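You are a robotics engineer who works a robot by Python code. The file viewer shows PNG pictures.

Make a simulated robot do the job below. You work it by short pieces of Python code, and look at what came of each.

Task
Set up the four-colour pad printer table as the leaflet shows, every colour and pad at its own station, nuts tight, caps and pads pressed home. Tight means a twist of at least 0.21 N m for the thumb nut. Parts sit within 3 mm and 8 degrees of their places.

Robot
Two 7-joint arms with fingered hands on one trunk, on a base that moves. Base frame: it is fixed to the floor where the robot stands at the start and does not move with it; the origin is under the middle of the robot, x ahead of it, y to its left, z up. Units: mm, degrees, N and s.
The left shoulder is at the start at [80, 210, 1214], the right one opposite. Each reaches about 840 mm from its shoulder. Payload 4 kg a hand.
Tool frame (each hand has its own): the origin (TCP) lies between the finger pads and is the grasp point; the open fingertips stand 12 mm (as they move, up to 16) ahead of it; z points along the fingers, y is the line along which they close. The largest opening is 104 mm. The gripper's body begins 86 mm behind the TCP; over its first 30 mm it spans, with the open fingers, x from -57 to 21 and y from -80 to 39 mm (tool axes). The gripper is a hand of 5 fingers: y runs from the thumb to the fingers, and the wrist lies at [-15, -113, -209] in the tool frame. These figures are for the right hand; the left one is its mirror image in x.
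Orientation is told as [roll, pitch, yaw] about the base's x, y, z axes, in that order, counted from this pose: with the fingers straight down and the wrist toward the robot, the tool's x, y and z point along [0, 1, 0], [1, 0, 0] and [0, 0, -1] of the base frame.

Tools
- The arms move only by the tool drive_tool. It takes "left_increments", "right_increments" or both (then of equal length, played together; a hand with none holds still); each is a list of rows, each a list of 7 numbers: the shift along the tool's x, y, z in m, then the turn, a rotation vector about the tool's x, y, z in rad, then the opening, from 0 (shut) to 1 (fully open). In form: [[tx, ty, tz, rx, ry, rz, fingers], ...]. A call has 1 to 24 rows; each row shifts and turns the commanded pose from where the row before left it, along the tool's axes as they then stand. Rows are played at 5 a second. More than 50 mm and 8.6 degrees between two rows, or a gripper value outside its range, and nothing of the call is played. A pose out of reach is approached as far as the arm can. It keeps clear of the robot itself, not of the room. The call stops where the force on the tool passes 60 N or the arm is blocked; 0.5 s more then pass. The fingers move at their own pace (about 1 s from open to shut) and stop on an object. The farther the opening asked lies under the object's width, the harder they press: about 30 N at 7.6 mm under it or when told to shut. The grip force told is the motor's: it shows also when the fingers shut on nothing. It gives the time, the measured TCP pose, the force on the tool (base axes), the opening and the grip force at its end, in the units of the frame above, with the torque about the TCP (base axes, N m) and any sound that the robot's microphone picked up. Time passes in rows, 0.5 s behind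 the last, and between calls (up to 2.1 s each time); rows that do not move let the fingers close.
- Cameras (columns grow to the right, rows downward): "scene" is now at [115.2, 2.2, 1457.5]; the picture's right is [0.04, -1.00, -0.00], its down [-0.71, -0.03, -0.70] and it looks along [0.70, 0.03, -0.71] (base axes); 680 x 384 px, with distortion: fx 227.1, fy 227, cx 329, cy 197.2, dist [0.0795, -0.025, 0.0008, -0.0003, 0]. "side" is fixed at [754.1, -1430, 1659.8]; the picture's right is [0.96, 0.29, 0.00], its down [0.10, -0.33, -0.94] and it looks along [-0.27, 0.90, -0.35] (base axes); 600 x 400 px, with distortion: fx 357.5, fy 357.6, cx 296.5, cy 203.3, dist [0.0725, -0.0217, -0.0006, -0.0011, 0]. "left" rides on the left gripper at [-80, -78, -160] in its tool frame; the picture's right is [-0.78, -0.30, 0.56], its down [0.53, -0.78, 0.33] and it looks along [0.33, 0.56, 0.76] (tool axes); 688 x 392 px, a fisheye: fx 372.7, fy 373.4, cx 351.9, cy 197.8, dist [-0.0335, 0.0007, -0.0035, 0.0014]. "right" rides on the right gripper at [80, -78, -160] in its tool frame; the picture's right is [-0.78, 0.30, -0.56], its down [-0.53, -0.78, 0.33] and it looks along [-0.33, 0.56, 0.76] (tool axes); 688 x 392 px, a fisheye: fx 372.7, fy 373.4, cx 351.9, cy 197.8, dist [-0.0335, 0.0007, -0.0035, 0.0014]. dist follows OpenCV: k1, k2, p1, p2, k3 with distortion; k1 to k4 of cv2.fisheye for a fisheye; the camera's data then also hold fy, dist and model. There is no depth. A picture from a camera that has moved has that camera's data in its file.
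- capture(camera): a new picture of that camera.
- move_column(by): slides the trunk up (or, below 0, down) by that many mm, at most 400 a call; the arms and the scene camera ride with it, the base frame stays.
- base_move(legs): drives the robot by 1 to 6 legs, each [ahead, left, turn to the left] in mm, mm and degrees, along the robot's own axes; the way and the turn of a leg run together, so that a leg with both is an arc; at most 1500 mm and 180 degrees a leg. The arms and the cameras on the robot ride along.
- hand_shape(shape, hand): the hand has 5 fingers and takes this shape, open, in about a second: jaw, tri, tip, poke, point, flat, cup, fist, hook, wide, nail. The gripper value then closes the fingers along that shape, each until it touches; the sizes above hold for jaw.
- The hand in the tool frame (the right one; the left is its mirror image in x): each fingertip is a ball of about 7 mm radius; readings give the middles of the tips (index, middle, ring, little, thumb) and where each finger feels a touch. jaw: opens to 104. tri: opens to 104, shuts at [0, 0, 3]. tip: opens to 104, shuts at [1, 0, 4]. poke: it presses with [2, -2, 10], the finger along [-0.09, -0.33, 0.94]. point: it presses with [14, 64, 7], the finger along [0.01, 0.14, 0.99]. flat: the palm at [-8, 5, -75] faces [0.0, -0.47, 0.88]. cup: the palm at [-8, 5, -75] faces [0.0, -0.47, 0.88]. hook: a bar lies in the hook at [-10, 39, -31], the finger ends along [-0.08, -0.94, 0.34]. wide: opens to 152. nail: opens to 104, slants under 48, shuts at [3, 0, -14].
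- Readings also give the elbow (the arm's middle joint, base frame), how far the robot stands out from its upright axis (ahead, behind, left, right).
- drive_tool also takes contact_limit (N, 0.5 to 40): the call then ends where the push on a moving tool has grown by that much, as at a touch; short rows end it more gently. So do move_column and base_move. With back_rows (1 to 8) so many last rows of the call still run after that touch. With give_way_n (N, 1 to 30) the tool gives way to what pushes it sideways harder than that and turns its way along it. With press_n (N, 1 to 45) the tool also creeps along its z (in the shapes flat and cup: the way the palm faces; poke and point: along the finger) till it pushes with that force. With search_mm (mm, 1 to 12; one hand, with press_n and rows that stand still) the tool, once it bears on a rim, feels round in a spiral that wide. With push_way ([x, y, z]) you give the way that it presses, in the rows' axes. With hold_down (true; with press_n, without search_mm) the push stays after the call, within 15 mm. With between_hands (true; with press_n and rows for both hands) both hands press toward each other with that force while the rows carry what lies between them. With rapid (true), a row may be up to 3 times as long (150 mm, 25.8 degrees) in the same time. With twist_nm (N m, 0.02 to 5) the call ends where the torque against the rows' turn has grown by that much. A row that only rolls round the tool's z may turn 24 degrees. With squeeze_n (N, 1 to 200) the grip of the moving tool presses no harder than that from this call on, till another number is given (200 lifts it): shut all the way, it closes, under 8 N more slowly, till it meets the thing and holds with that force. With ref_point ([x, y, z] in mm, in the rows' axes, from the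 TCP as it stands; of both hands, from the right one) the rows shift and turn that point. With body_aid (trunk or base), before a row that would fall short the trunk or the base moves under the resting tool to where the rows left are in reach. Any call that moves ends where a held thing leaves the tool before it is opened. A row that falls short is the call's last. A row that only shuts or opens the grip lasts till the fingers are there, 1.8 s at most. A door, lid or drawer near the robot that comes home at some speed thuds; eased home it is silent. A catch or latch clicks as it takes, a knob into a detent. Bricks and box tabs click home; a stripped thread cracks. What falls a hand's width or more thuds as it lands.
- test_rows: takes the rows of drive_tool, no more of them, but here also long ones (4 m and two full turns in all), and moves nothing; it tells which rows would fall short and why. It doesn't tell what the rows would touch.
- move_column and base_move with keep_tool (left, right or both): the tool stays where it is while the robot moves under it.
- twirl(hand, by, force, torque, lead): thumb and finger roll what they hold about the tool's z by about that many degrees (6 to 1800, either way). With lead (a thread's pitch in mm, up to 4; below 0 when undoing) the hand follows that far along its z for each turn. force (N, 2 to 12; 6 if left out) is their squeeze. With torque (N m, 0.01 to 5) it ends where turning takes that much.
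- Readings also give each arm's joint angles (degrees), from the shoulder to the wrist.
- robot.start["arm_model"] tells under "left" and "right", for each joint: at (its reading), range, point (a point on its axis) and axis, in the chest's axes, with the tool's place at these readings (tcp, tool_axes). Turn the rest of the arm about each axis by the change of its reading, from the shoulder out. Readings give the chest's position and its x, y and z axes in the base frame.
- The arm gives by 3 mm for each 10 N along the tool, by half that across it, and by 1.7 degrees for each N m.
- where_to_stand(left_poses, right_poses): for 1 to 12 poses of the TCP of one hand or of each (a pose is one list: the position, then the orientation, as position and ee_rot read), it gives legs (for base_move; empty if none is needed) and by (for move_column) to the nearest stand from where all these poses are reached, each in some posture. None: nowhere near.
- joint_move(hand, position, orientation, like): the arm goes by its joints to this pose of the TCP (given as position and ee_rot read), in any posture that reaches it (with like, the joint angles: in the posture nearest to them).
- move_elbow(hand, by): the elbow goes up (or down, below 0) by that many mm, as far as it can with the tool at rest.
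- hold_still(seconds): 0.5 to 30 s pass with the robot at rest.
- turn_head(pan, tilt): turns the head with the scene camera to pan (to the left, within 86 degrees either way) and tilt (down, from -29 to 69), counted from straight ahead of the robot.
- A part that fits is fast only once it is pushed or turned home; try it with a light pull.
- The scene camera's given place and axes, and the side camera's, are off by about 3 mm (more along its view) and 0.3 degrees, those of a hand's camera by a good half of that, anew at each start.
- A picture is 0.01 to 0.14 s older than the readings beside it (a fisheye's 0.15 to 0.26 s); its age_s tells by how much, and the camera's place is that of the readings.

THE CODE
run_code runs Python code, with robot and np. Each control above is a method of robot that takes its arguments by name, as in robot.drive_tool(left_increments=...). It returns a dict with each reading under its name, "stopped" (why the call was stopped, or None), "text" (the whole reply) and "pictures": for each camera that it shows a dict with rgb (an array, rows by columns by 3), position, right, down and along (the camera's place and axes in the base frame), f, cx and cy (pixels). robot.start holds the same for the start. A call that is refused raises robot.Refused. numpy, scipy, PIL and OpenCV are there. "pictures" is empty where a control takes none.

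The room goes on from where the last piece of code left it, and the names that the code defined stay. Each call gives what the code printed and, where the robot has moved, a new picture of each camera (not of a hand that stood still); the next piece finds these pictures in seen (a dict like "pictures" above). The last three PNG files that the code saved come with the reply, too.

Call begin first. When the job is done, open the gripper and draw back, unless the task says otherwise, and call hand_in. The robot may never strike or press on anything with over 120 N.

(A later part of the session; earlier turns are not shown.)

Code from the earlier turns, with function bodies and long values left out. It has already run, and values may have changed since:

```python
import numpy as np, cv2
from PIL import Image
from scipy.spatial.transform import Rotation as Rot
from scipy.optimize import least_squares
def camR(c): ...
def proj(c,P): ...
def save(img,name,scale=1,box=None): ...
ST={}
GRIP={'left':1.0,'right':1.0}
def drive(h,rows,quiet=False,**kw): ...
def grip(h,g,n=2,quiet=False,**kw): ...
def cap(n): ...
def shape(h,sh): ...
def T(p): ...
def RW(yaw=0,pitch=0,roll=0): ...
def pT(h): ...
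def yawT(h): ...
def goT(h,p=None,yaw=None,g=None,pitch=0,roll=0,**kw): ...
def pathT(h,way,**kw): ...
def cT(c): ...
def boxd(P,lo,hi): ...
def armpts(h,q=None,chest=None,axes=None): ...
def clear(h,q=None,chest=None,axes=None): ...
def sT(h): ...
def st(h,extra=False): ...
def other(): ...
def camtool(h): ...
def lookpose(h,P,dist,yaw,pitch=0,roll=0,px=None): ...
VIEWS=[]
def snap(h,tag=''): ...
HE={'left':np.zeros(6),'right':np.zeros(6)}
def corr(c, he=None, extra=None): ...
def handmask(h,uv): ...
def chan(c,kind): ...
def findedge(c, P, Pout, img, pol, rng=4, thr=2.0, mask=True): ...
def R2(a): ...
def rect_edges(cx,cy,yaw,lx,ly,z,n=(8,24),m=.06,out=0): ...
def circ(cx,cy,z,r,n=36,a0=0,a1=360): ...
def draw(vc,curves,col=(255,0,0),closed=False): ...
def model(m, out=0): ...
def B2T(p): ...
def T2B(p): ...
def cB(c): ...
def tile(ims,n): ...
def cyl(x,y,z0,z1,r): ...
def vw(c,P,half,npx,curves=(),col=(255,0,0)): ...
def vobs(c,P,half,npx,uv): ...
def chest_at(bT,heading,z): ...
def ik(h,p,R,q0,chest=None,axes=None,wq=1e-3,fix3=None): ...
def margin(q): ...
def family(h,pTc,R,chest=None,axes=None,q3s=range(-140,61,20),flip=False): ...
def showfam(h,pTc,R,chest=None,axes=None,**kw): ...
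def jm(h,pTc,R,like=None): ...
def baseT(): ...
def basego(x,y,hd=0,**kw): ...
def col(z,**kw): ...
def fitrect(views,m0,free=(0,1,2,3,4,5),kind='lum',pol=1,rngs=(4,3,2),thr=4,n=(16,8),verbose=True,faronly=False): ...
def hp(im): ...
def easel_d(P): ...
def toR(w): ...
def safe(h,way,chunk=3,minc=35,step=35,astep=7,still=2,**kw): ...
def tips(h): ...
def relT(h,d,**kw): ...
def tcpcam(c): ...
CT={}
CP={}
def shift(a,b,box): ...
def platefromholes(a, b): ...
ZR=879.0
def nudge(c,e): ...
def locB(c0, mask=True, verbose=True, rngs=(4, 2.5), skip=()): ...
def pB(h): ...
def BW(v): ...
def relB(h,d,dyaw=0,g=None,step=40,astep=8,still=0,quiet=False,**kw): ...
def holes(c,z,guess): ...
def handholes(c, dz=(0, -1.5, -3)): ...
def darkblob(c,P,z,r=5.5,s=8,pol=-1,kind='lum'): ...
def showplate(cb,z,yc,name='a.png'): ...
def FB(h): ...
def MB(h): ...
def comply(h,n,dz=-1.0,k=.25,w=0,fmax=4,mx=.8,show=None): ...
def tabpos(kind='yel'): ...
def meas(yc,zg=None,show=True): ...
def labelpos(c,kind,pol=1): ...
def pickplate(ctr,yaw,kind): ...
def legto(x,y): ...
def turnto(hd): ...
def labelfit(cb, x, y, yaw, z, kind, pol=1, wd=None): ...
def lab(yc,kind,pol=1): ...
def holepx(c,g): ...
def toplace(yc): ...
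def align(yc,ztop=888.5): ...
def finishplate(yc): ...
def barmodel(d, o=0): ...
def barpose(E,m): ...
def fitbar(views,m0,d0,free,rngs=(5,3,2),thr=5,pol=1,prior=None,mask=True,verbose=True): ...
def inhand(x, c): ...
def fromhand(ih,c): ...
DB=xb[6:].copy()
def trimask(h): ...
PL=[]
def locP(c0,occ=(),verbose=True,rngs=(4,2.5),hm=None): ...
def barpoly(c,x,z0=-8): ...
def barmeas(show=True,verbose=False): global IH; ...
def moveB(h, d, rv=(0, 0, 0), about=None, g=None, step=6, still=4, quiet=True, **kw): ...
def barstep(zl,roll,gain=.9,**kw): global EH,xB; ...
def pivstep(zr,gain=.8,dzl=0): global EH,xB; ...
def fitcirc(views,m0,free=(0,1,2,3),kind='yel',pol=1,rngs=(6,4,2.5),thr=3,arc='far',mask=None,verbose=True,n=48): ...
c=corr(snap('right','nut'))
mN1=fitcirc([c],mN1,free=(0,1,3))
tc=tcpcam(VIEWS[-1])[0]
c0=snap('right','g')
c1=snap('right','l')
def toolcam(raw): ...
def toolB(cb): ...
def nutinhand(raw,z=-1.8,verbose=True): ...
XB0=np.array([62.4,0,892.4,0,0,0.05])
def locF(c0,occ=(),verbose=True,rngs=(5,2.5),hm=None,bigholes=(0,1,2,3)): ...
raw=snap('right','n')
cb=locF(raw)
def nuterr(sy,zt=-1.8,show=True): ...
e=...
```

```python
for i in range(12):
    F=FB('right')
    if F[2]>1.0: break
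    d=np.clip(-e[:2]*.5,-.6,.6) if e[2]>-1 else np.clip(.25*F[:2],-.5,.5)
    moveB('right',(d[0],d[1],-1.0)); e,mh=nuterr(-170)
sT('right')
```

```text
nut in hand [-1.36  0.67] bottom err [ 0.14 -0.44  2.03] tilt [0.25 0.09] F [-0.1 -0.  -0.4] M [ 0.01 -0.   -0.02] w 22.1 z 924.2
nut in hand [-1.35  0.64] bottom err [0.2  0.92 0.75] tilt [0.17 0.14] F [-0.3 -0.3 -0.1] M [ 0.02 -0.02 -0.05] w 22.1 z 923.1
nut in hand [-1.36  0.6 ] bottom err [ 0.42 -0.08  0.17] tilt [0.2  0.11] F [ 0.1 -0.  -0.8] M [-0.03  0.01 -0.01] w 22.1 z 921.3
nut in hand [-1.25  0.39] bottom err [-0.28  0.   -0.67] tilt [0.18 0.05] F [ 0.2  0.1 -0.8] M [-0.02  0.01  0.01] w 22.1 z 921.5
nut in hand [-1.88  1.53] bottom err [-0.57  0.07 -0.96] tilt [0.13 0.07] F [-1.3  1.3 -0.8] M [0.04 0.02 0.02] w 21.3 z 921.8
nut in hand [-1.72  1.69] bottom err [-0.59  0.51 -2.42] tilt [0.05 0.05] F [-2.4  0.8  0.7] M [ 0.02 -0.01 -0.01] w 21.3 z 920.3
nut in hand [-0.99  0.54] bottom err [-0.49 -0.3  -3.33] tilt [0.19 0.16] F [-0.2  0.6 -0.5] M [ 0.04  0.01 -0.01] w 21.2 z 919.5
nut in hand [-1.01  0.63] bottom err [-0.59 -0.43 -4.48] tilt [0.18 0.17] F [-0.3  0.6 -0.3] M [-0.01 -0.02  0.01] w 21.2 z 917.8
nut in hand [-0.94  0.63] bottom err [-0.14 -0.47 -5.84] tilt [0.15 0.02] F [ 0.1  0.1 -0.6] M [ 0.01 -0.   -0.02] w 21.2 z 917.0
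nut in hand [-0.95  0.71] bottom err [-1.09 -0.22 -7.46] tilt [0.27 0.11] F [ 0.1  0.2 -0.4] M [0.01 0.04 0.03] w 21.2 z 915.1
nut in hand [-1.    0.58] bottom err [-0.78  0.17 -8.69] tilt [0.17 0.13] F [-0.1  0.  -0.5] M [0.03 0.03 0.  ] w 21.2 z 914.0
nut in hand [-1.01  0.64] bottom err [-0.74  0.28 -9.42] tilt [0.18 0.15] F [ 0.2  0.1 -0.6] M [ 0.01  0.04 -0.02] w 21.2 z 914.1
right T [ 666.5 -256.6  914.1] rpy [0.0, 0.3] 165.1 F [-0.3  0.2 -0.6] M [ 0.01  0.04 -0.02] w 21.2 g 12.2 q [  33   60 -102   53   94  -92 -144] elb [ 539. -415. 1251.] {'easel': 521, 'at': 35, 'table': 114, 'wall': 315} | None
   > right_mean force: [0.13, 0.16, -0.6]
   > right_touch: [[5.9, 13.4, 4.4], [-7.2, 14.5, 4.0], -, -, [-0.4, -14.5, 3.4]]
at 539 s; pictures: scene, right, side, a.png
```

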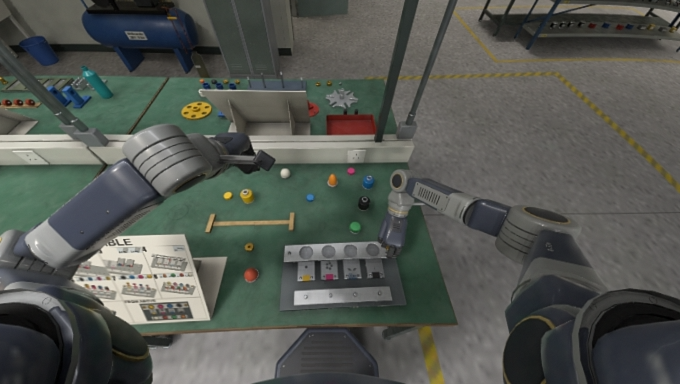

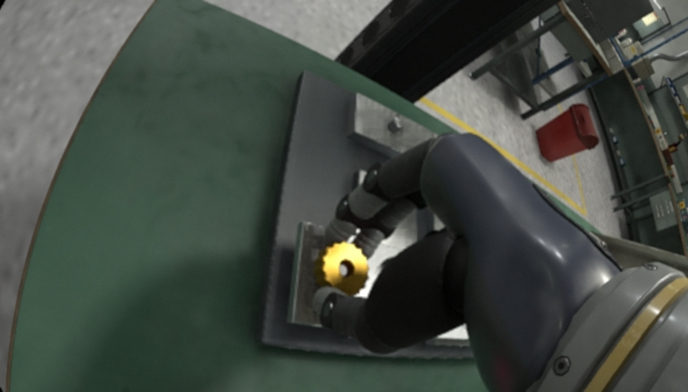

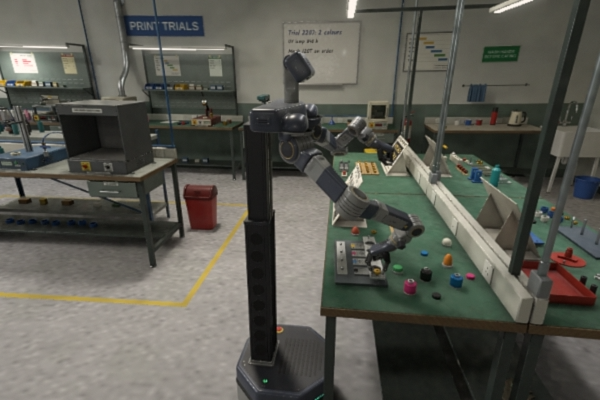

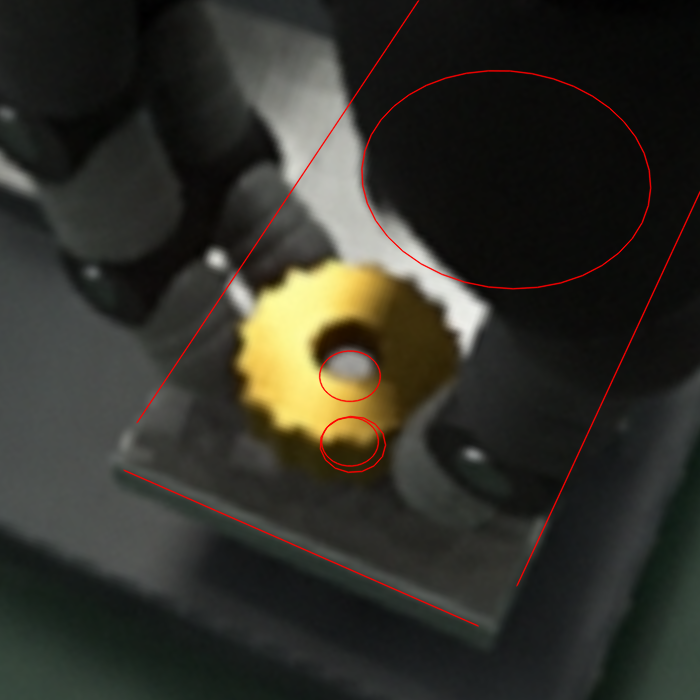

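```python
for i in range(10):
    F=FB('right')
    if F[2]>1.0: break
    d=np.clip(.25*F[:2]*(np.abs(F[:2])>.4),-.5,.5)
    moveB('right',(d[0],d[1],-1.0)); e,mh=nuterr(-170)
sT('right')
```

```text
nut in hand [-0.87  0.6 ] bottom err [ -0.85   0.47 -10.53] tilt [0.14 0.14] F [-0.6 -1.4 -0.1] M [ 0.01  0.03 -0.04] w 21.0 z 911.3
nut in hand [-1.12  0.78] bottom err [ -0.9    0.66 -10.67] tilt [0.15 0.13] F [-0.9 -0.7  1.9] M [ 0.    0.02 -0.02] w 21.0 z 911.0
right T [ 665.1 -259.2  911. ] rpy [0.0, 0.2] 165.1 F [ 0.3 -0.7  1.4] M [ 0.    0.02 -0.02] w 21.0 g 12.1 q [  33   59 -102   53   94  -92 -144] elb [ 540. -411. 1252.] {'easel': 521, 'at': 35, 'table': 112, 'wall': 315} | None
   > right_mean force: [-0.75, -0.91, 1.87]
   > right_touch: [[6.4, 13.1, 4.5], [-7.0, 14.1, 4.8], -, -, [-0.9, -14.8, 2.5]]
at 541 s; pictures: scene, side, a.png
```

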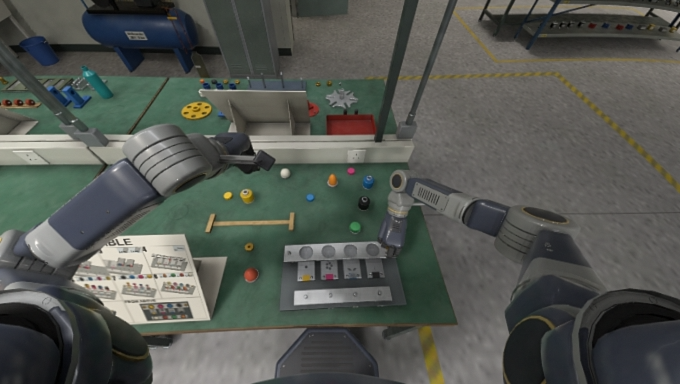

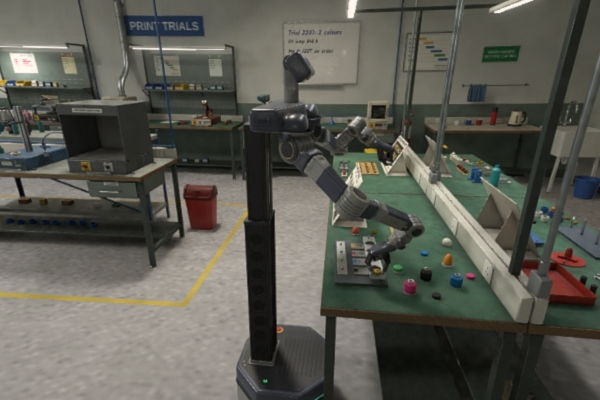

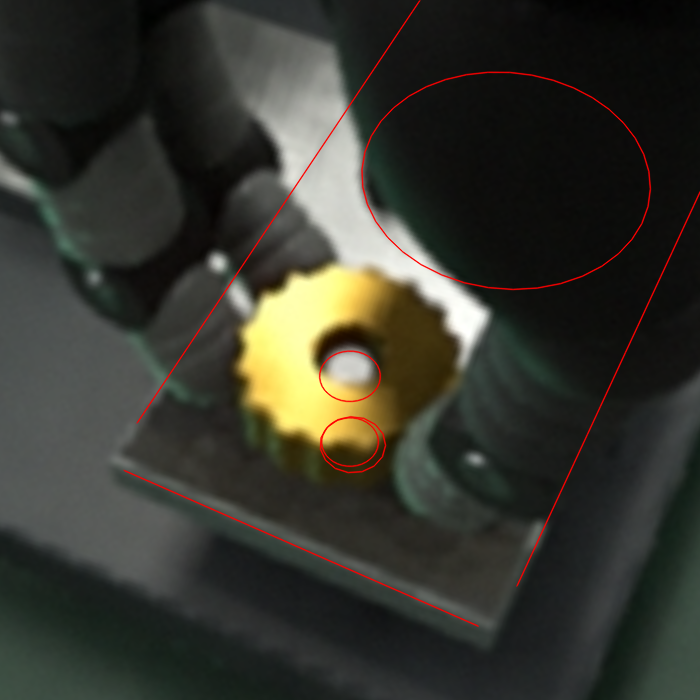

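```python
import inspect
import types
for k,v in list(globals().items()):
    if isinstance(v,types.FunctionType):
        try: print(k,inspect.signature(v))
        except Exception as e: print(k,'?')
sT('right'); print(ST['text'])
```

```text
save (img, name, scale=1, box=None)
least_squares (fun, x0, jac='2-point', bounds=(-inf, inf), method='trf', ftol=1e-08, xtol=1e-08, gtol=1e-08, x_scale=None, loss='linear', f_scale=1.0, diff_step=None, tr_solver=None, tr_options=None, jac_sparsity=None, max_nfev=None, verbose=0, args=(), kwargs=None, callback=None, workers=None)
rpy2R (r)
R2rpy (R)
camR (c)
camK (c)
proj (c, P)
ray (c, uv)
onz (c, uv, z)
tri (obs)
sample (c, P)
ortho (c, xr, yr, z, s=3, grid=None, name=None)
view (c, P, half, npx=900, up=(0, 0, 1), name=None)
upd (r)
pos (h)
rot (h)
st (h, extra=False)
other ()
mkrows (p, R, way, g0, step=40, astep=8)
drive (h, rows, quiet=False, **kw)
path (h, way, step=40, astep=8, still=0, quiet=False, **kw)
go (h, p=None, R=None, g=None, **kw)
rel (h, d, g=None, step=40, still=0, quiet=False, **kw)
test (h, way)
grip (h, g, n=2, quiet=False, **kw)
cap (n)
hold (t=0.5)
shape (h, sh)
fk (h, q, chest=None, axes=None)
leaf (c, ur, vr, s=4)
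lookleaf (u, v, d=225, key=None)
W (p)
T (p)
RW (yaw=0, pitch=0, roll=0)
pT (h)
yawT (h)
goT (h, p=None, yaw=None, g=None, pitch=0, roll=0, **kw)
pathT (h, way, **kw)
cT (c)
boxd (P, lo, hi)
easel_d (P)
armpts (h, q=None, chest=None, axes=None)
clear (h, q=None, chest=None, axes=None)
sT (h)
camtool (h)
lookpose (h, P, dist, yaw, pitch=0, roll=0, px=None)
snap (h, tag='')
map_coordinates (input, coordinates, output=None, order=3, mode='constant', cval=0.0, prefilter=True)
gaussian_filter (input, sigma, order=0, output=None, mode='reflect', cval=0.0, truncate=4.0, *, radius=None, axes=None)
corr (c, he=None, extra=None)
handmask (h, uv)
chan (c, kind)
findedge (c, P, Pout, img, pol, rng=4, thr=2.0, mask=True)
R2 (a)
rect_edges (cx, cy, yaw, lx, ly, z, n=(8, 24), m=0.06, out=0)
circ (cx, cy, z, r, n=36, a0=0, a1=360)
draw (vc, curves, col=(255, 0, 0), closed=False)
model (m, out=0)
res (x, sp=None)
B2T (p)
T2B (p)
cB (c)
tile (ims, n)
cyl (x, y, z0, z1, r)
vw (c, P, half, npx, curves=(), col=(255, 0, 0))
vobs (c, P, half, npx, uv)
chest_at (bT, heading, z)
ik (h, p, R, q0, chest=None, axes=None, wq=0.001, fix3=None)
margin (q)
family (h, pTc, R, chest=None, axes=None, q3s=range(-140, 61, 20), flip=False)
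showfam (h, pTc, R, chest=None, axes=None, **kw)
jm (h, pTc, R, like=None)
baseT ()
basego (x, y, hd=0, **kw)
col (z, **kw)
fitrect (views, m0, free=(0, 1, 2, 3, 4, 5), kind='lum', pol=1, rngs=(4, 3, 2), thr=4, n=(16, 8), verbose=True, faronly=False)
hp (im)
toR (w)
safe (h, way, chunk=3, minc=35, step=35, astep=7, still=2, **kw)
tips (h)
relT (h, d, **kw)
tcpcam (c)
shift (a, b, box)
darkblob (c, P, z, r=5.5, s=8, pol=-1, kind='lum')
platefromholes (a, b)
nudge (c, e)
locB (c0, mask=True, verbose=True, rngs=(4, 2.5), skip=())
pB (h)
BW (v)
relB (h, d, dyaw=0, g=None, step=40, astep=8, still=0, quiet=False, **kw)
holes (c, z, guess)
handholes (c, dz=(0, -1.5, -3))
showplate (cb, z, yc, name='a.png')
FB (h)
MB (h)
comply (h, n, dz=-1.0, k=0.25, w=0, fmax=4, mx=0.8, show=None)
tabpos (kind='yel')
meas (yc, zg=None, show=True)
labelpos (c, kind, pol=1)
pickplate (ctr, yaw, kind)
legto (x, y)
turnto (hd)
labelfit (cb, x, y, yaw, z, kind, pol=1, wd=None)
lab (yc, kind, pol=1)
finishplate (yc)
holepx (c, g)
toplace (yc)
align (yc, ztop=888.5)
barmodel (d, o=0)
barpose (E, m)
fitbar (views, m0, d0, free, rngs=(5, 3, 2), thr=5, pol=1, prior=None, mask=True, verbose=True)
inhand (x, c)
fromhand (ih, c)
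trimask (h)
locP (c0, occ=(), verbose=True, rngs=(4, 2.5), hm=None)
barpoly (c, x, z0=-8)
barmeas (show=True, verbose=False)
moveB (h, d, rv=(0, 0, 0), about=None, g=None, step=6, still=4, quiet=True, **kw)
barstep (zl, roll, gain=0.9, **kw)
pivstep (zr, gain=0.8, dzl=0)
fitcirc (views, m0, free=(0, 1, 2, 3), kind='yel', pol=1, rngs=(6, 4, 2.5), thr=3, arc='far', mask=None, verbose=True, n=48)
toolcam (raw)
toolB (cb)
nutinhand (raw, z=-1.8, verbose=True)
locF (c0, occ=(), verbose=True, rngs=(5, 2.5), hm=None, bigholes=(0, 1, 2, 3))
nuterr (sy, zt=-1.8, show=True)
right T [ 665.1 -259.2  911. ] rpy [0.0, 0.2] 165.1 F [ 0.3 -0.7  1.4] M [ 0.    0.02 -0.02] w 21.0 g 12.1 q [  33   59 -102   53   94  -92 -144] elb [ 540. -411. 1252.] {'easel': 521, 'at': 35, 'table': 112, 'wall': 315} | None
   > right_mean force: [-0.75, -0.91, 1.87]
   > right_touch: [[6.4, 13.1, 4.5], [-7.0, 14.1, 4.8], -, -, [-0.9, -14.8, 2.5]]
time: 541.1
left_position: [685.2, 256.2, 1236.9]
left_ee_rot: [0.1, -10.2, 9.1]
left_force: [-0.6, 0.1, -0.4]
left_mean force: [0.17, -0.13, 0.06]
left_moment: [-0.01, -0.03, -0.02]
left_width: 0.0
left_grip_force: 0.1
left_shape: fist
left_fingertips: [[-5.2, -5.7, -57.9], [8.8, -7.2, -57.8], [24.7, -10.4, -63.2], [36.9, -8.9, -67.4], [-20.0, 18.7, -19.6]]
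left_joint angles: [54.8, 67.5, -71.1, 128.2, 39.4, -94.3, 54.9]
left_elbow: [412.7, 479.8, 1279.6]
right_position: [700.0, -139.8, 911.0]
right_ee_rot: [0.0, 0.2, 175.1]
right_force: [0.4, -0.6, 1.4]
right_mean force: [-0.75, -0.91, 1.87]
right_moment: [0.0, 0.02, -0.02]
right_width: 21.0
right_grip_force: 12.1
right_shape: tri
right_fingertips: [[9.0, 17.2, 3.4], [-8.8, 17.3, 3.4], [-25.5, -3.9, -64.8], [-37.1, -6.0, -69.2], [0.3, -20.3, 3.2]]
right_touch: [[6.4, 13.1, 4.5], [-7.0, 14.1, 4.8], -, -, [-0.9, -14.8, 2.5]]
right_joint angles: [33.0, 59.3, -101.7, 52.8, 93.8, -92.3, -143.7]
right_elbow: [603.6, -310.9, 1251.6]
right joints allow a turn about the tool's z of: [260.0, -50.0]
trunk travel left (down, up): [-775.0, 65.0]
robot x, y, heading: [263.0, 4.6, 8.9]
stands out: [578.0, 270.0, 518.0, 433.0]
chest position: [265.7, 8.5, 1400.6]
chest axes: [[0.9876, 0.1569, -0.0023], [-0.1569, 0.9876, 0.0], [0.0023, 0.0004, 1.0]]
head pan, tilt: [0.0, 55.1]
at 541 s; pictures: none, as the robot has not moved
```

```python
raw=snap('right'); Image.fromarray(raw['rgb']).resize((1376,784),Image.LANCZOS).save('a.png')
c=cap('scene'); Image.fromarray(c['rgb']).resize((1360,768),Image.LANCZOS).save('b.png')
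```

```text
at 541 s; pictures: a.png, b.png
```

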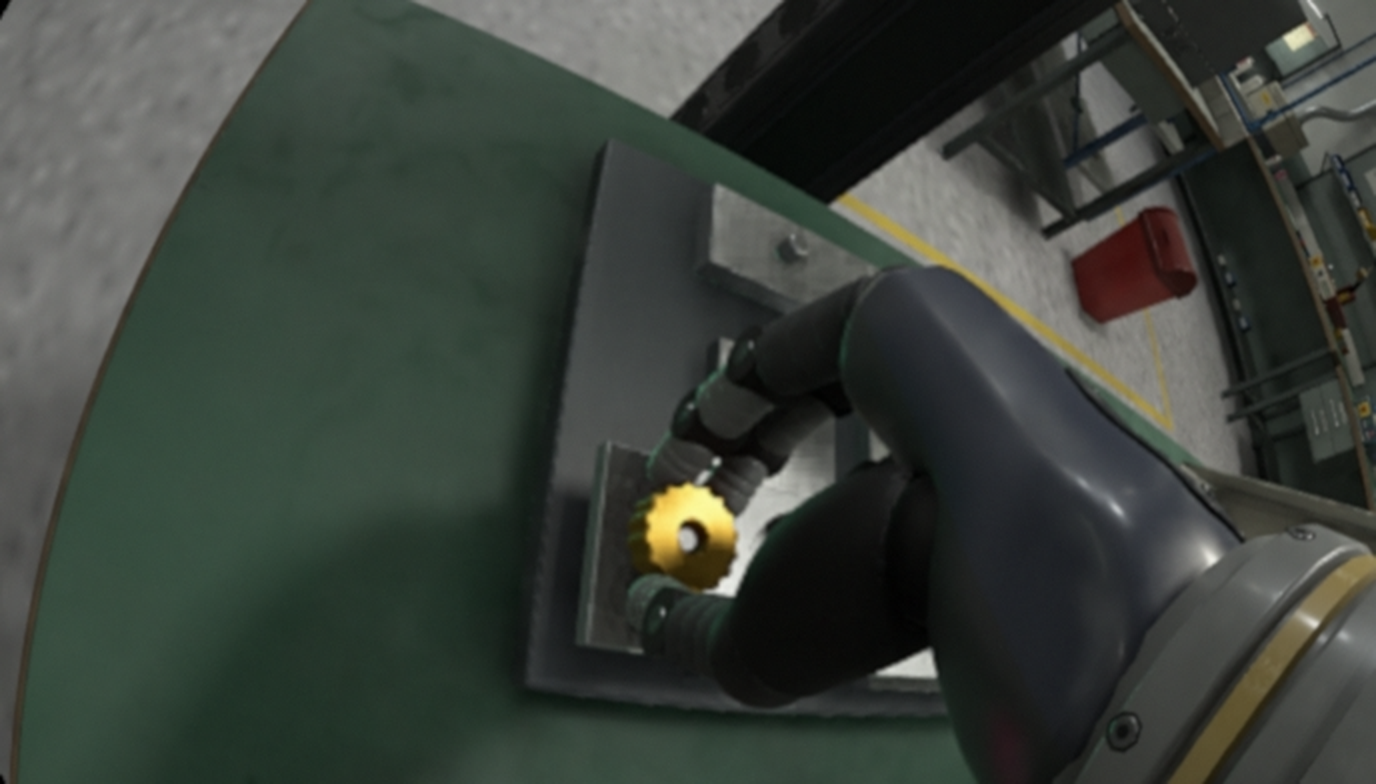

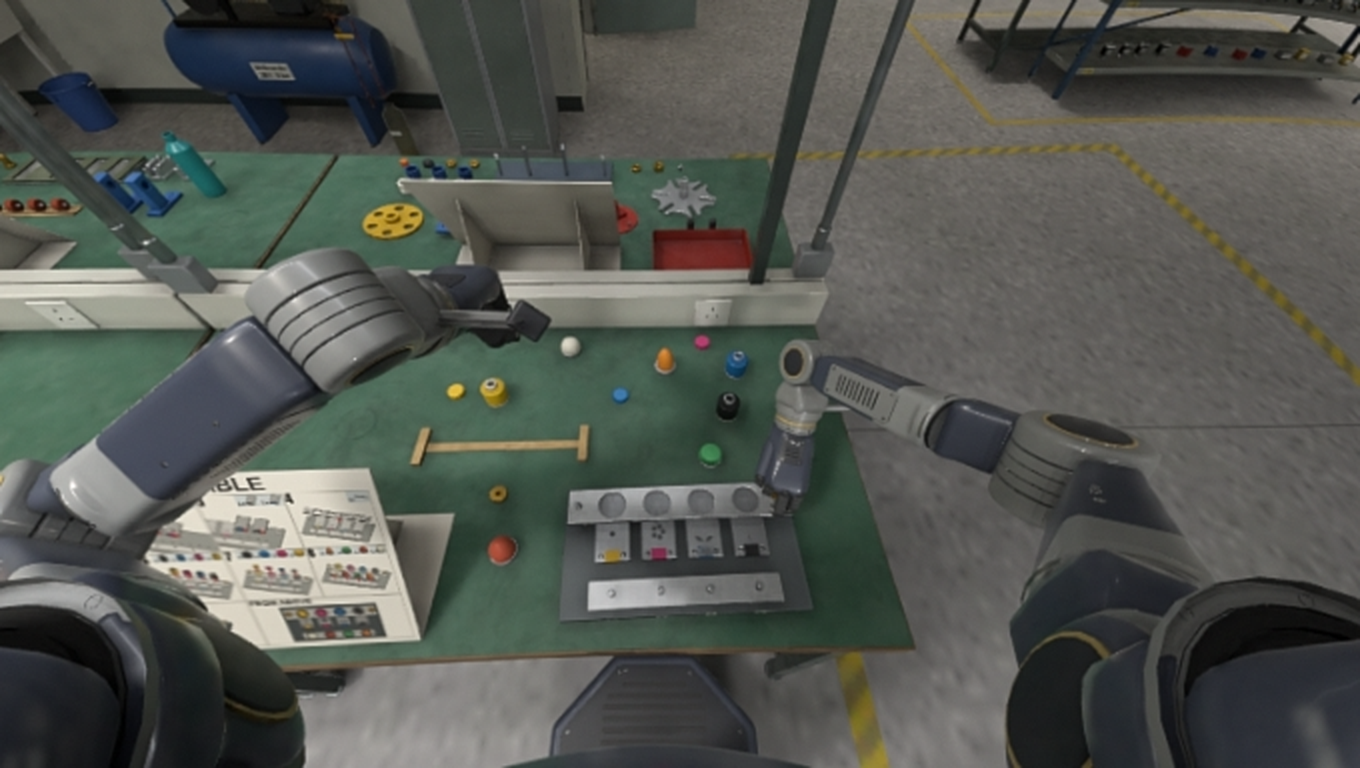

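```python
h='right'
def turn(h,deg,ref=(0,0,0),per=8,dz=0,still=3,g=None,**kw):
    n=int(np.ceil(abs(deg)/per)); g=GRIP[h] if g is None else g
    rows=[[0,0,dz/1000/n,0,0,float(np.radians(deg/n)),g]]*n+[[0,0,0,0,0,0,g]]*still
    assert len(rows)<=24
    r=drive(h,rows,quiet=True,ref_point=[float(v) for v in ref],**kw)
    print('yaw',round(yawT(h),1),'B',np.round(pB(h),1),'F',np.round(T(ST[h+'_force']),1),'M',np.round(T(ST[h+'_moment']),3),'w',ST[h+'_width'],'g',ST[h+'_grip_force'],'q',np.round(ST[h+'_joint angles']).astype(int),'|',ST['stopped'])
    for l in ST['text'].split('\n'):
        if not l.startswith(('time:','left_','right_','trunk travel','robot x, y','stands out','chest ','head pan','left joints allow','right joints allow')): print('   >',l)
    return r
turn(h,60,(-1,.7,0),press_n=3,twist_nm=0.22)
print(ST['text'])
```

```text
yaw 105.0 B [  61.8 -172.8  911.1] F [-0.   2.1  2.1] M [-0.01  0.05  0.02] w 21.0 g 11.6 q [  59   49  -96   68   91  -74 -101] | None
time: 543.7
left_position: [685.2, 256.4, 1236.9]
left_ee_rot: [0.1, -10.2, 9.1]
left_force: [0.0, -0.2, 0.2]
left_mean force: [-0.16, -0.11, -0.07]
left_moment: [-0.02, 0.0, 0.0]
left_width: 0.0
left_grip_force: 0.0
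left_shape: fist
left_fingertips: [[-5.2, -5.7, -57.9], [8.8, -7.2, -57.8], [24.7, -10.4, -63.2], [36.9, -8.9, -67.4], [-20.0, 18.7, -19.6]]
left_joint angles: [54.7, 67.5, -71.1, 128.1, 39.4, -94.2, 54.8]
left_elbow: [411.2, 482.6, 1279.8]
right_position: [699.9, -138.9, 911.1]
right_ee_rot: [-0.4, -0.1, 115.0]
right_force: [-0.4, 2.1, 2.1]
right_mean force: [-0.49, 0.36, 2.83]
right_moment: [-0.02, 0.05, 0.02]
right_width: 21.0
right_grip_force: 11.6
right_shape: tri
right_fingertips: [[9.0, 17.2, 3.4], [-8.8, 17.3, 3.4], [-25.5, -3.9, -64.8], [-37.1, -6.0, -69.2], [-0.7, -19.3, 3.1]]
right_touch: [[5.7, 12.7, 4.1], [-6.5, 14.1, 3.8], -, -, [-1.3, -14.1, 3.3]]
right_joint angles: [59.4, 49.0, -95.7, 67.8, 91.0, -74.5, -100.9]
right_elbow: [501.8, -376.8, 1205.2]
right joints allow a turn about the tool's z of: [200.0, -110.0]
trunk travel left (down, up): [-775.0, 65.0]
robot x, y, heading: [263.0, 4.6, 8.9]
stands out: [494.0, 270.0, 518.0, 489.0]
chest position: [265.6, 7.8, 1400.1]
chest axes: [[0.9876, 0.1568, -0.002], [-0.1568, 0.9876, -0.0002], [0.0019, 0.0005, 1.0]]
head pan, tilt: [0.0, 55.1]
at 544 s; pictures: scene, right, side
```

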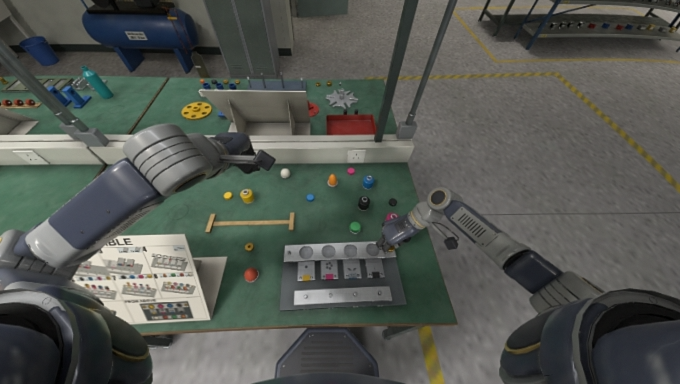

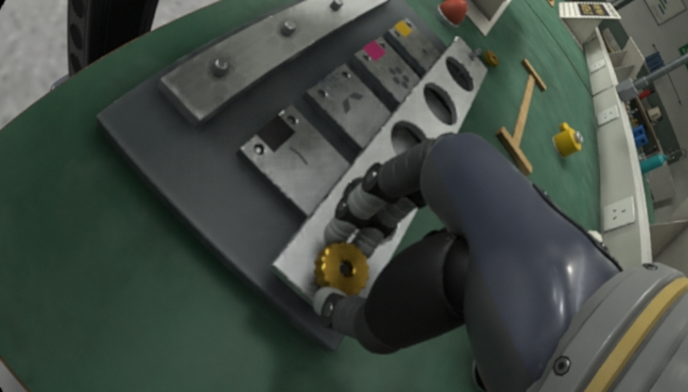

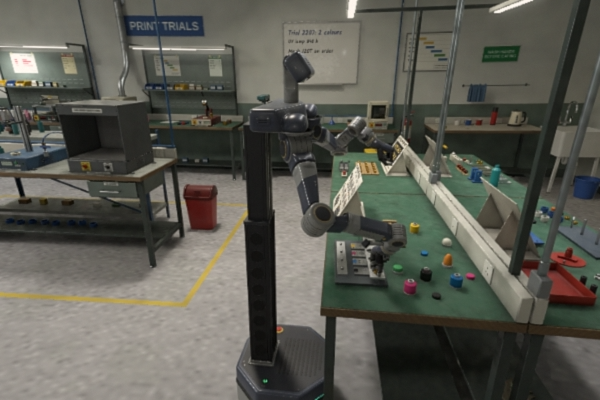

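```python
for i in range(4):
    r=turn(h,40,(-1,.7,0),press_n=3,twist_nm=0.22)
    if r['stopped'] or ST['right_joint angles'][5]>-25: break
print(ST['right joints allow a turn about the tool\'s z of'] if 'right joints allow a turn about the tool\'s z of' in ST else '')
sT(h)
```

```text
yaw 65.1 B [  60.9 -170.5  911.6] F [-1.2  1.3  3.5] M [-0.01  0.01  0.03] w 22.2 g 11.6 q [  82   40 -102   84   74  -58  -66] | None
yaw 24.9 B [  60.5 -169.1  910.7] F [0.9 2.7 3.3] M [ 0.03 -0.01  0.04] w 22.9 g 12.3 q [ 108   28 -120   97   35  -47  -19] | None
yaw -15.0 B [  62.  -170.2  911.8] F [1.5 2.  2.8] M [ 0.02 -0.02  0.  ] w 22.7 g 12.3 q [ 108   24 -133  101  -10  -57   50] | None
yaw -54.9 B [  62.3 -170.5  911.5] F [3.  0.6 2.8] M [-0.02  0.01  0.03] w 22.3 g 11.7 q [ 108    6 -131   93  -32  -82   81] | None
[40.0, -100.0]
right T [ 665.6 -256.   911.5] rpy [0.3, -0.5] -54.9 F [3.  0.6 2.8] M [-0.02  0.01  0.03] w 22.3 g 11.7 q [ 108    6 -131   93  -32  -82   81] elb [ 308. -285. 1102.] {'easel': 415, 'at': 36, 'table': 108, 'wall': 404} | None
   > right_mean force: [3.25, 0.44, 2.87]
   > right_touch: [[6.0, 13.9, 3.9], [-6.8, 13.4, 4.7], -, -, [-0.5, -13.8, 3.4]]
at 551 s; pictures: scene, right, side
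```

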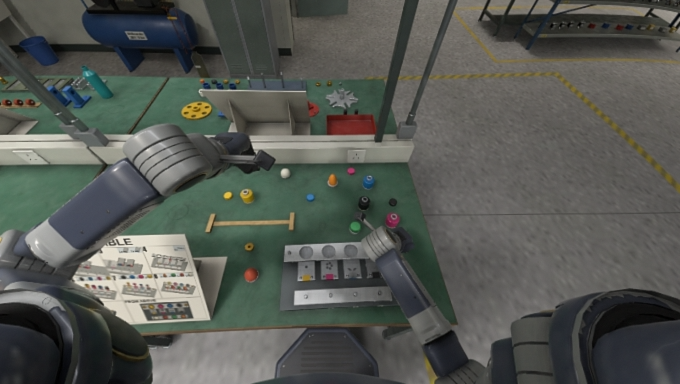

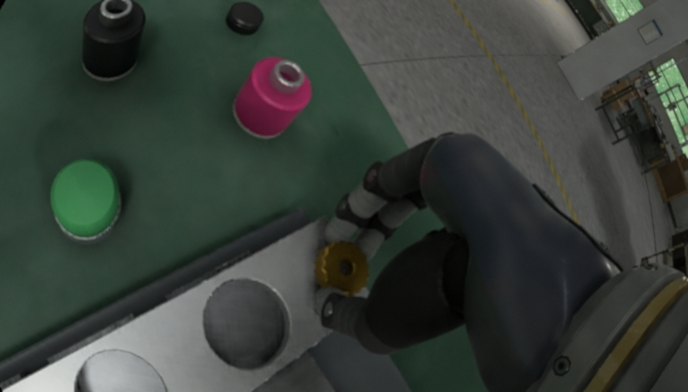

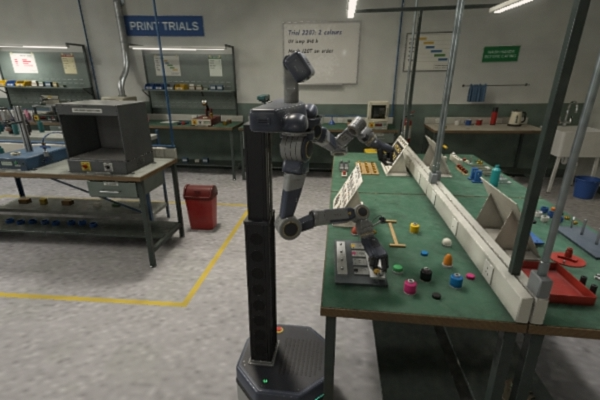

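```python
e,m=nuterr(-170)
for i in range(3):
    relB(h,(-.3,0,1.0),still=4,quiet=True); print(np.round(pB(h),1),np.round(FB(h),1),np.round(MB(h),2),ST['stopped'])
    if FB(h)[2]<-1.5: break
```

```text
nut in hand [-1.03  0.41] bottom err [ -0.12   0.6  -10.18] tilt [ 0.34 -0.22] F [ 3.3 -0.2  2.9] M [-0.02  0.01  0.03] w 22.3 z 911.5
[  62.5 -170.7  911.9] [3.1 0.9 0.2] [ 0.02 -0.01  0.  ] None
[  63.1 -170.3  911.7] [ 3.2  1.  -1.2] [0.02 0.02 0.03] None
[  62.7 -170.   912. ] [ 5.3  0.4 -2.9] [-0.02 -0.01  0.03] None
at 554 s; pictures: scene, side, a.png
```

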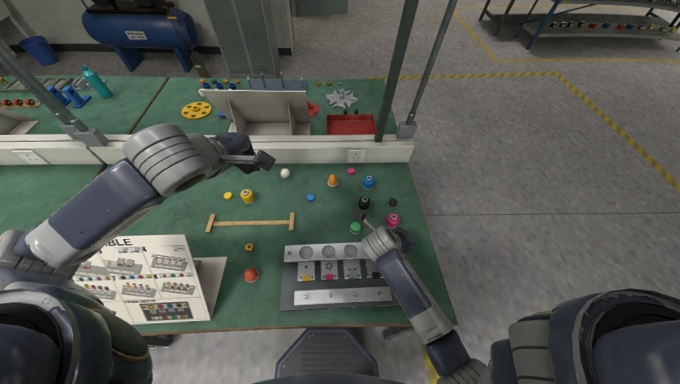

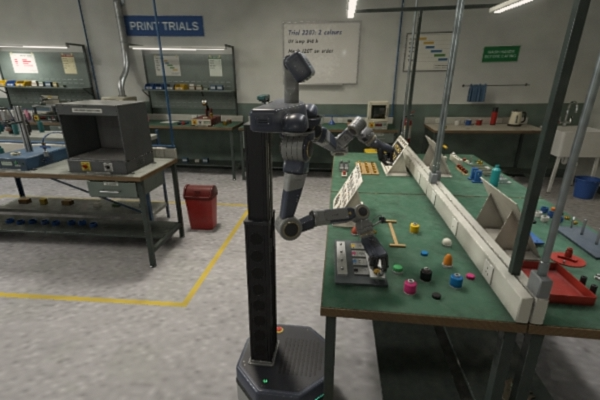

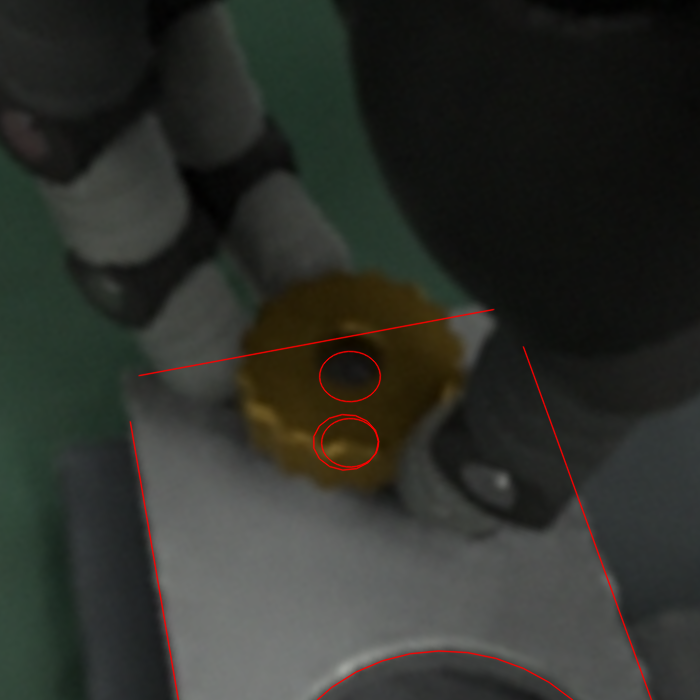

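```python
def relax(h,n=4,k=.25,tol=1.2,w=0):
    for i in range(n):
        F=FB(h)+[0,0,w]
        if np.abs(F).max()<tol: break
        relB(h,np.clip(F*[k,k,k*1.2],-1.2,1.2),still=4,quiet=True); print('relax',np.round(pB(h),1),np.round(FB(h),1))
relax(h)
grip(h,0.46,n=4)
NV=[]
def nutview(sy,z0=913):
    raw=snap('right','n'); cb=locF(raw,verbose=False); NV.append(cb)
    m=fitcirc([cb],(62,sy,z0,14.5),free=(2,),verbose=False); m2=fitcirc([cb],(62,sy,z0,14.5),free=(0,1,2),verbose=False)
    print('nut top z',round(m[2],2),'free',np.round(m2,1))
    return cb,m
cb,m=nutview(-170); save(vw(cb,(62,-170,905),40,700,[circ(*m)]),'a.png')
```

```text
relax [  63.1 -170.   911.8] [ 2.1 -0.4 -2.2]
relax [  63.4 -170.1  911.6] [ 0.6 -1.3  0.4]
relax [  63.5 -170.1  911.8] [ 0.1 -1.3 -0.6]
relax [  63.2 -170.8  910.4] [-0.3 -0.1  0.6]
right T [ 666.5 -256.   910. ] rpy [0.1, -0.2] -54.7 F [ 0.1  0.1 -0.8] M [-0.02 -0.03  0.01] w 46.6 g 0.1 q [  94    8 -120   93  -30  -83   82] elb [ 313. -301. 1104.] {'easel': 416, 'at': 36, 'table': 108, 'wall': 404} | None
   > right_mean force: [0.02, -0.06, 0.27]
nut top z 912.35 free [  62.1 -169.7  912.7   14.5]
at 561 s; pictures: scene, right, side, a.png
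```

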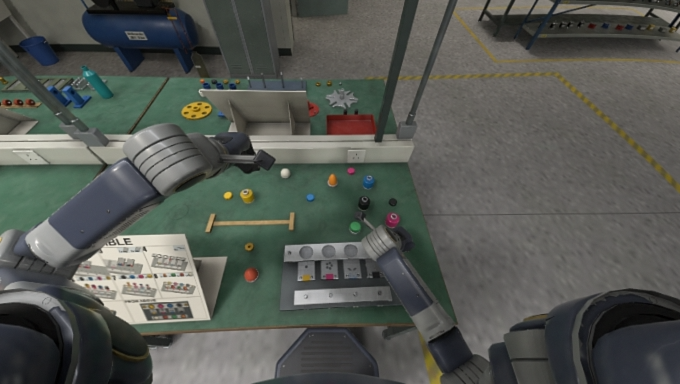

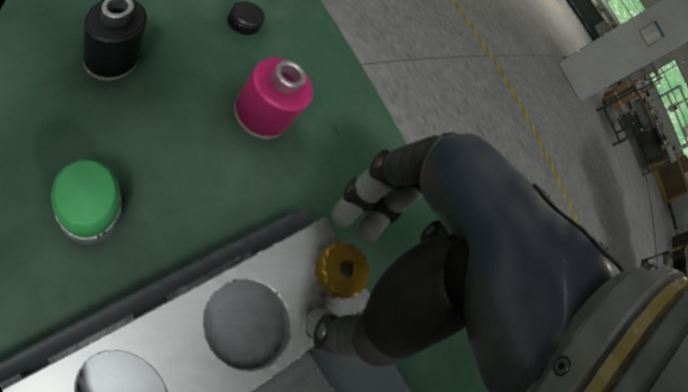

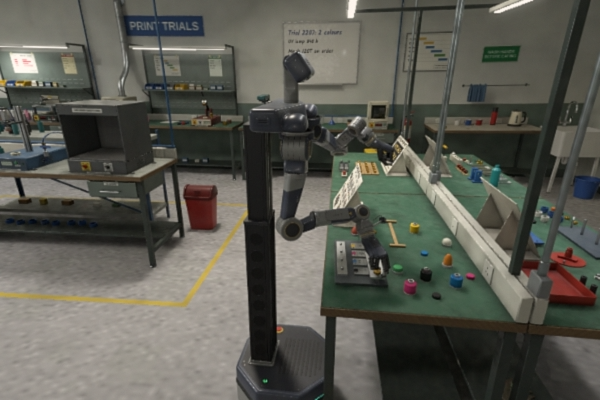

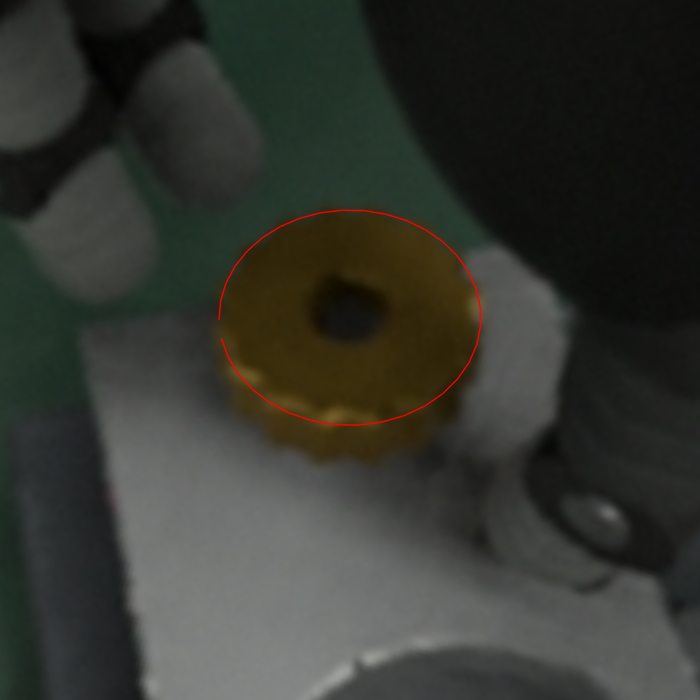

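```python
def back(h,yaw,pBt):
    y0=yawT(h); 
    if y0<-180: y0+=360
    n=int(np.ceil(abs(yaw-y0)/60)); p0=pB(h)
    way=[(B2T(p0+(np.array(pBt)-p0)*(i+1)/n),y0+(yaw-y0)*(i+1)/n) for i in range(n)]
    safe(h,way,chunk=6,astep=8,still=3,contact_limit=None) if False else safe(h,way,chunk=6,astep=8,still=3)
def centre(sy,ztop,zt=-1.8,tol=.7):
    for i in range(3):
        cb,m=nutview(sy,ztop); p,R=toolB(cb)
        d=np.array([62,sy,m[2]])-(p+R@[-1,.6,zt]); print('  centre',np.round(d,1))
        if np.abs(d).max()<tol or i==2: break
        assert np.abs(d).max()<6
        relB(h,d,still=4,quiet=True)
    return m[2]
back(h,150,(62,-172.5,911))
zn=centre(-170,912.4)
```

```text
min easel 430 | right T [ 663.  -257.5  911.5] rpy [0.2, -0.3] 149.6 F [0.2 0.2 0.8] M [ 0.05 -0.02 -0.02] w 46.6 g 0.1 q [  31   72 -128   54  -52   75   41] elb [ 572. -419. 1317.] {'easel': 526, 'at': 35, 'table': 110, 'wall': 319} | None
   > right_mean force: [0.19, -0.11, -0.01]
nut top z 912.36 free [  62.3 -174.2  917.5   14.5]
  centre [ 1.6 -0.   0.4]
nut top z 912.11 free [  61.6 -170.4  912.5   14.5]
  centre [-0.4  0.1 -1.1]
nut top z 912.41 free [  61.  -170.6  912.5   14.5]
  centre [ 1.5 -0.4  1.6]
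at 572 s; pictures: scene, right, side
```

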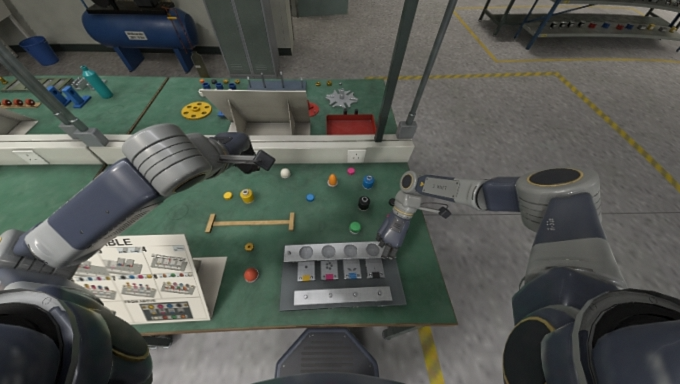

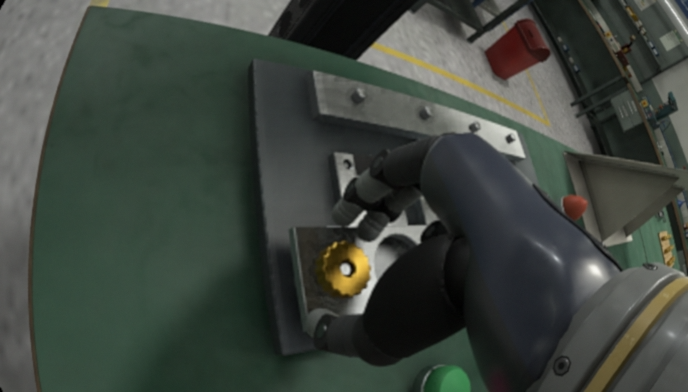

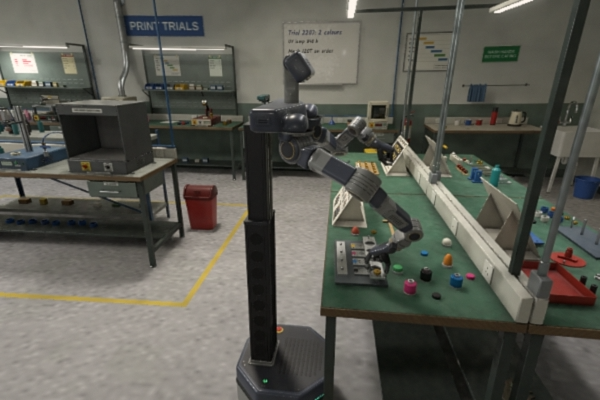

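```python
relB(h,(0,0,70),still=2)
showfam(h,B2T((62,-171,980)),RW(110))
```

```text
right T [ 665.  -258.9  977.7] rpy [0.2, -0.3] 149.6 F [0.1 0.5 0.2] M [ 0.   -0.05 -0.02] w 46.6 g 0.1 q [  35   81 -126   65  -50   78   46] elb [ 567. -440. 1366.] {'easel': 529, 'at': 35, 'table': 178, 'wall': 353} | None
   > right_mean force: [-0.05, 0.01, 0.23]
   [  42   90 -140   76  157  -51 -120] elb [ 550. -461. 1416.] m 7 {'easel': 535, 'at': 35, 'table': 178, 'wall': 391}
   [  42   90 -140   76  -23   51   60] elb [ 550. -461. 1416.] m 7 {'easel': 535, 'at': 35, 'table': 178, 'wall': 391}
   [  52   78 -120   76  127  -61 -105] elb [ 501. -495. 1345.] m 27 {'easel': 535, 'at': 35, 'table': 178, 'wall': 391}
   [  52   78 -120   76  -53   61   75] elb [ 501. -495. 1345.] m 27 {'easel': 535, 'at': 35, 'table': 178, 'wall': 391}
   [  58   61 -100   76  102  -76  -97] elb [ 456. -487. 1260.] m 39 {'easel': 535, 'at': 35, 'table': 178, 'wall': 391}
   [  58   62 -100   76  -78   76   83] elb [ 456. -487. 1260.] m 39 {'easel': 535, 'at': 35, 'table': 178, 'wall': 391}
   [ 58  46 -80  76  82 -92 -97] elb [ 430. -443. 1189.] m 23 {'easel': 535, 'at': 35, 'table': 178, 'wall': 391}
   [ 58  46 -80  76 -98  92  83] elb [ 430. -443. 1190.] m 23 {'easel': 535, 'at': 35, 'table': 178, 'wall': 391}
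   [  52   35  -60   76   66 -103 -100] elb [ 422. -390. 1148.] m 12 {'easel': 535, 'at': 35, 'table': 178, 'wall': 391}
   [  52   35  -60   76 -114  103   80] elb [ 422. -390. 1148.] m 12 {'easel': 535, 'at': 35, 'table': 178, 'wall': 391}
   [  42   28  -40   76   54 -110 -104] elb [ 424. -346. 1129.] m 5 {'easel': 535, 'at': 35, 'table': 168, 'wall': 391}
   [  42   28  -40   76 -126  110   76] elb [ 424. -346. 1129.] m 5 {'easel': 535, 'at': 35, 'table': 168, 'wall': 391}
at 573 s; pictures: scene, right, side
```

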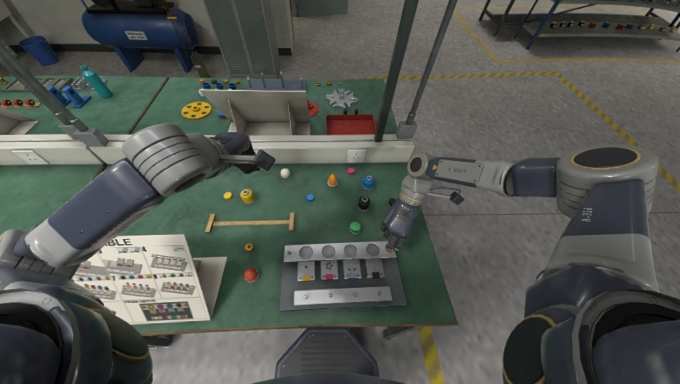

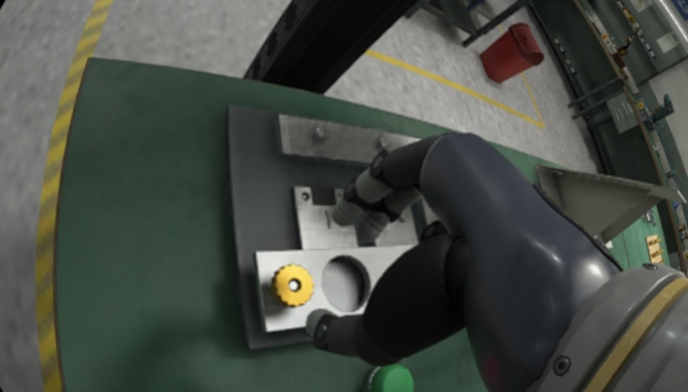

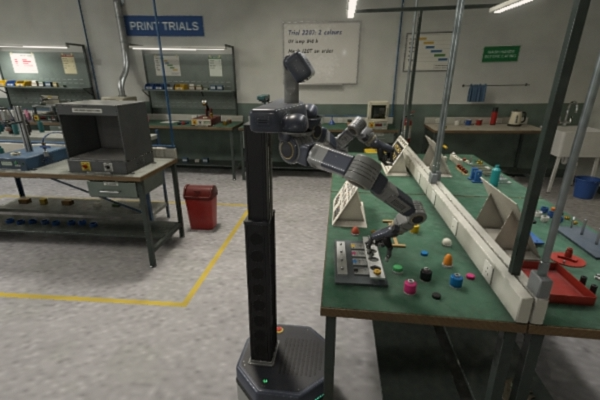

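```python
safe(h,[(B2T((62,-171,960)),110)])
shape(h,'tip'); grip(h,0.46,n=4); tips(h)
relB(h,(0,0,-30),still=3)
cb,m=nutview(-170,912.4); p,R=toolB(cb); print(p,pB(h))
save(vw(cb,(62,-170,915),60,700,[circ(*m)]),'a.png')
```

```text
min easel 532 | right T [ 665.2 -256.2  961.8] rpy [-0.4, 0.2] 110.3 F [0.5 0.2 0.5] M [-0.01  0.02 -0.01] w 46.6 g 0.0 q [  49   80 -127   75  -45   55   70] elb [ 516. -486. 1356.] {'easel': 532, 'at': 35, 'table': 162, 'wall': 388} | None
   > right_mean force: [0.2, 0.02, 0.02]
right T [ 665.6 -256.2  962.2] rpy [-0.4, 0.2] 110.4 F [-0.2  1.1 -0.5] M [ 0.01 -0.   -0.01] w 47.8 g 0.0 q [  49   80 -127   74  -45   55   70] elb [ 516. -486. 1356.] {'easel': 533, 'at': 35, 'table': 162, 'wall': 387} | None
   > right_mean force: [-0.13, -0.18, -0.04]
[[-0.2, 30.8, 3.4], [-8.8, -4.1, -48.7], [-24.8, -6.5, -54.8], [-36.1, -7.7, -61.7], [-0.2, -32.4, 2.4]]
right T [ 664.4 -255.5  931.6] rpy [-0.4, 0.2] 110.4 F [ 0.1 -0.4 -0.1] M [ 0.02 -0.    0.  ] w 47.7 g 0.1 q [  48   75 -128   70  -46   55   67] elb [ 522. -481. 1336.] {'easel': 532, 'at': 35, 'table': 132, 'wall': 377} | None
   > right_mean force: [0.3, -0.03, -0.23]
nut top z 910.12 free [  62.5 -168.2  907.6   14.5]
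[  62.09 -169.53  930.67] [  61.22 -169.94  931.6 ]
at 579 s; pictures: scene, right, side, a.png
```

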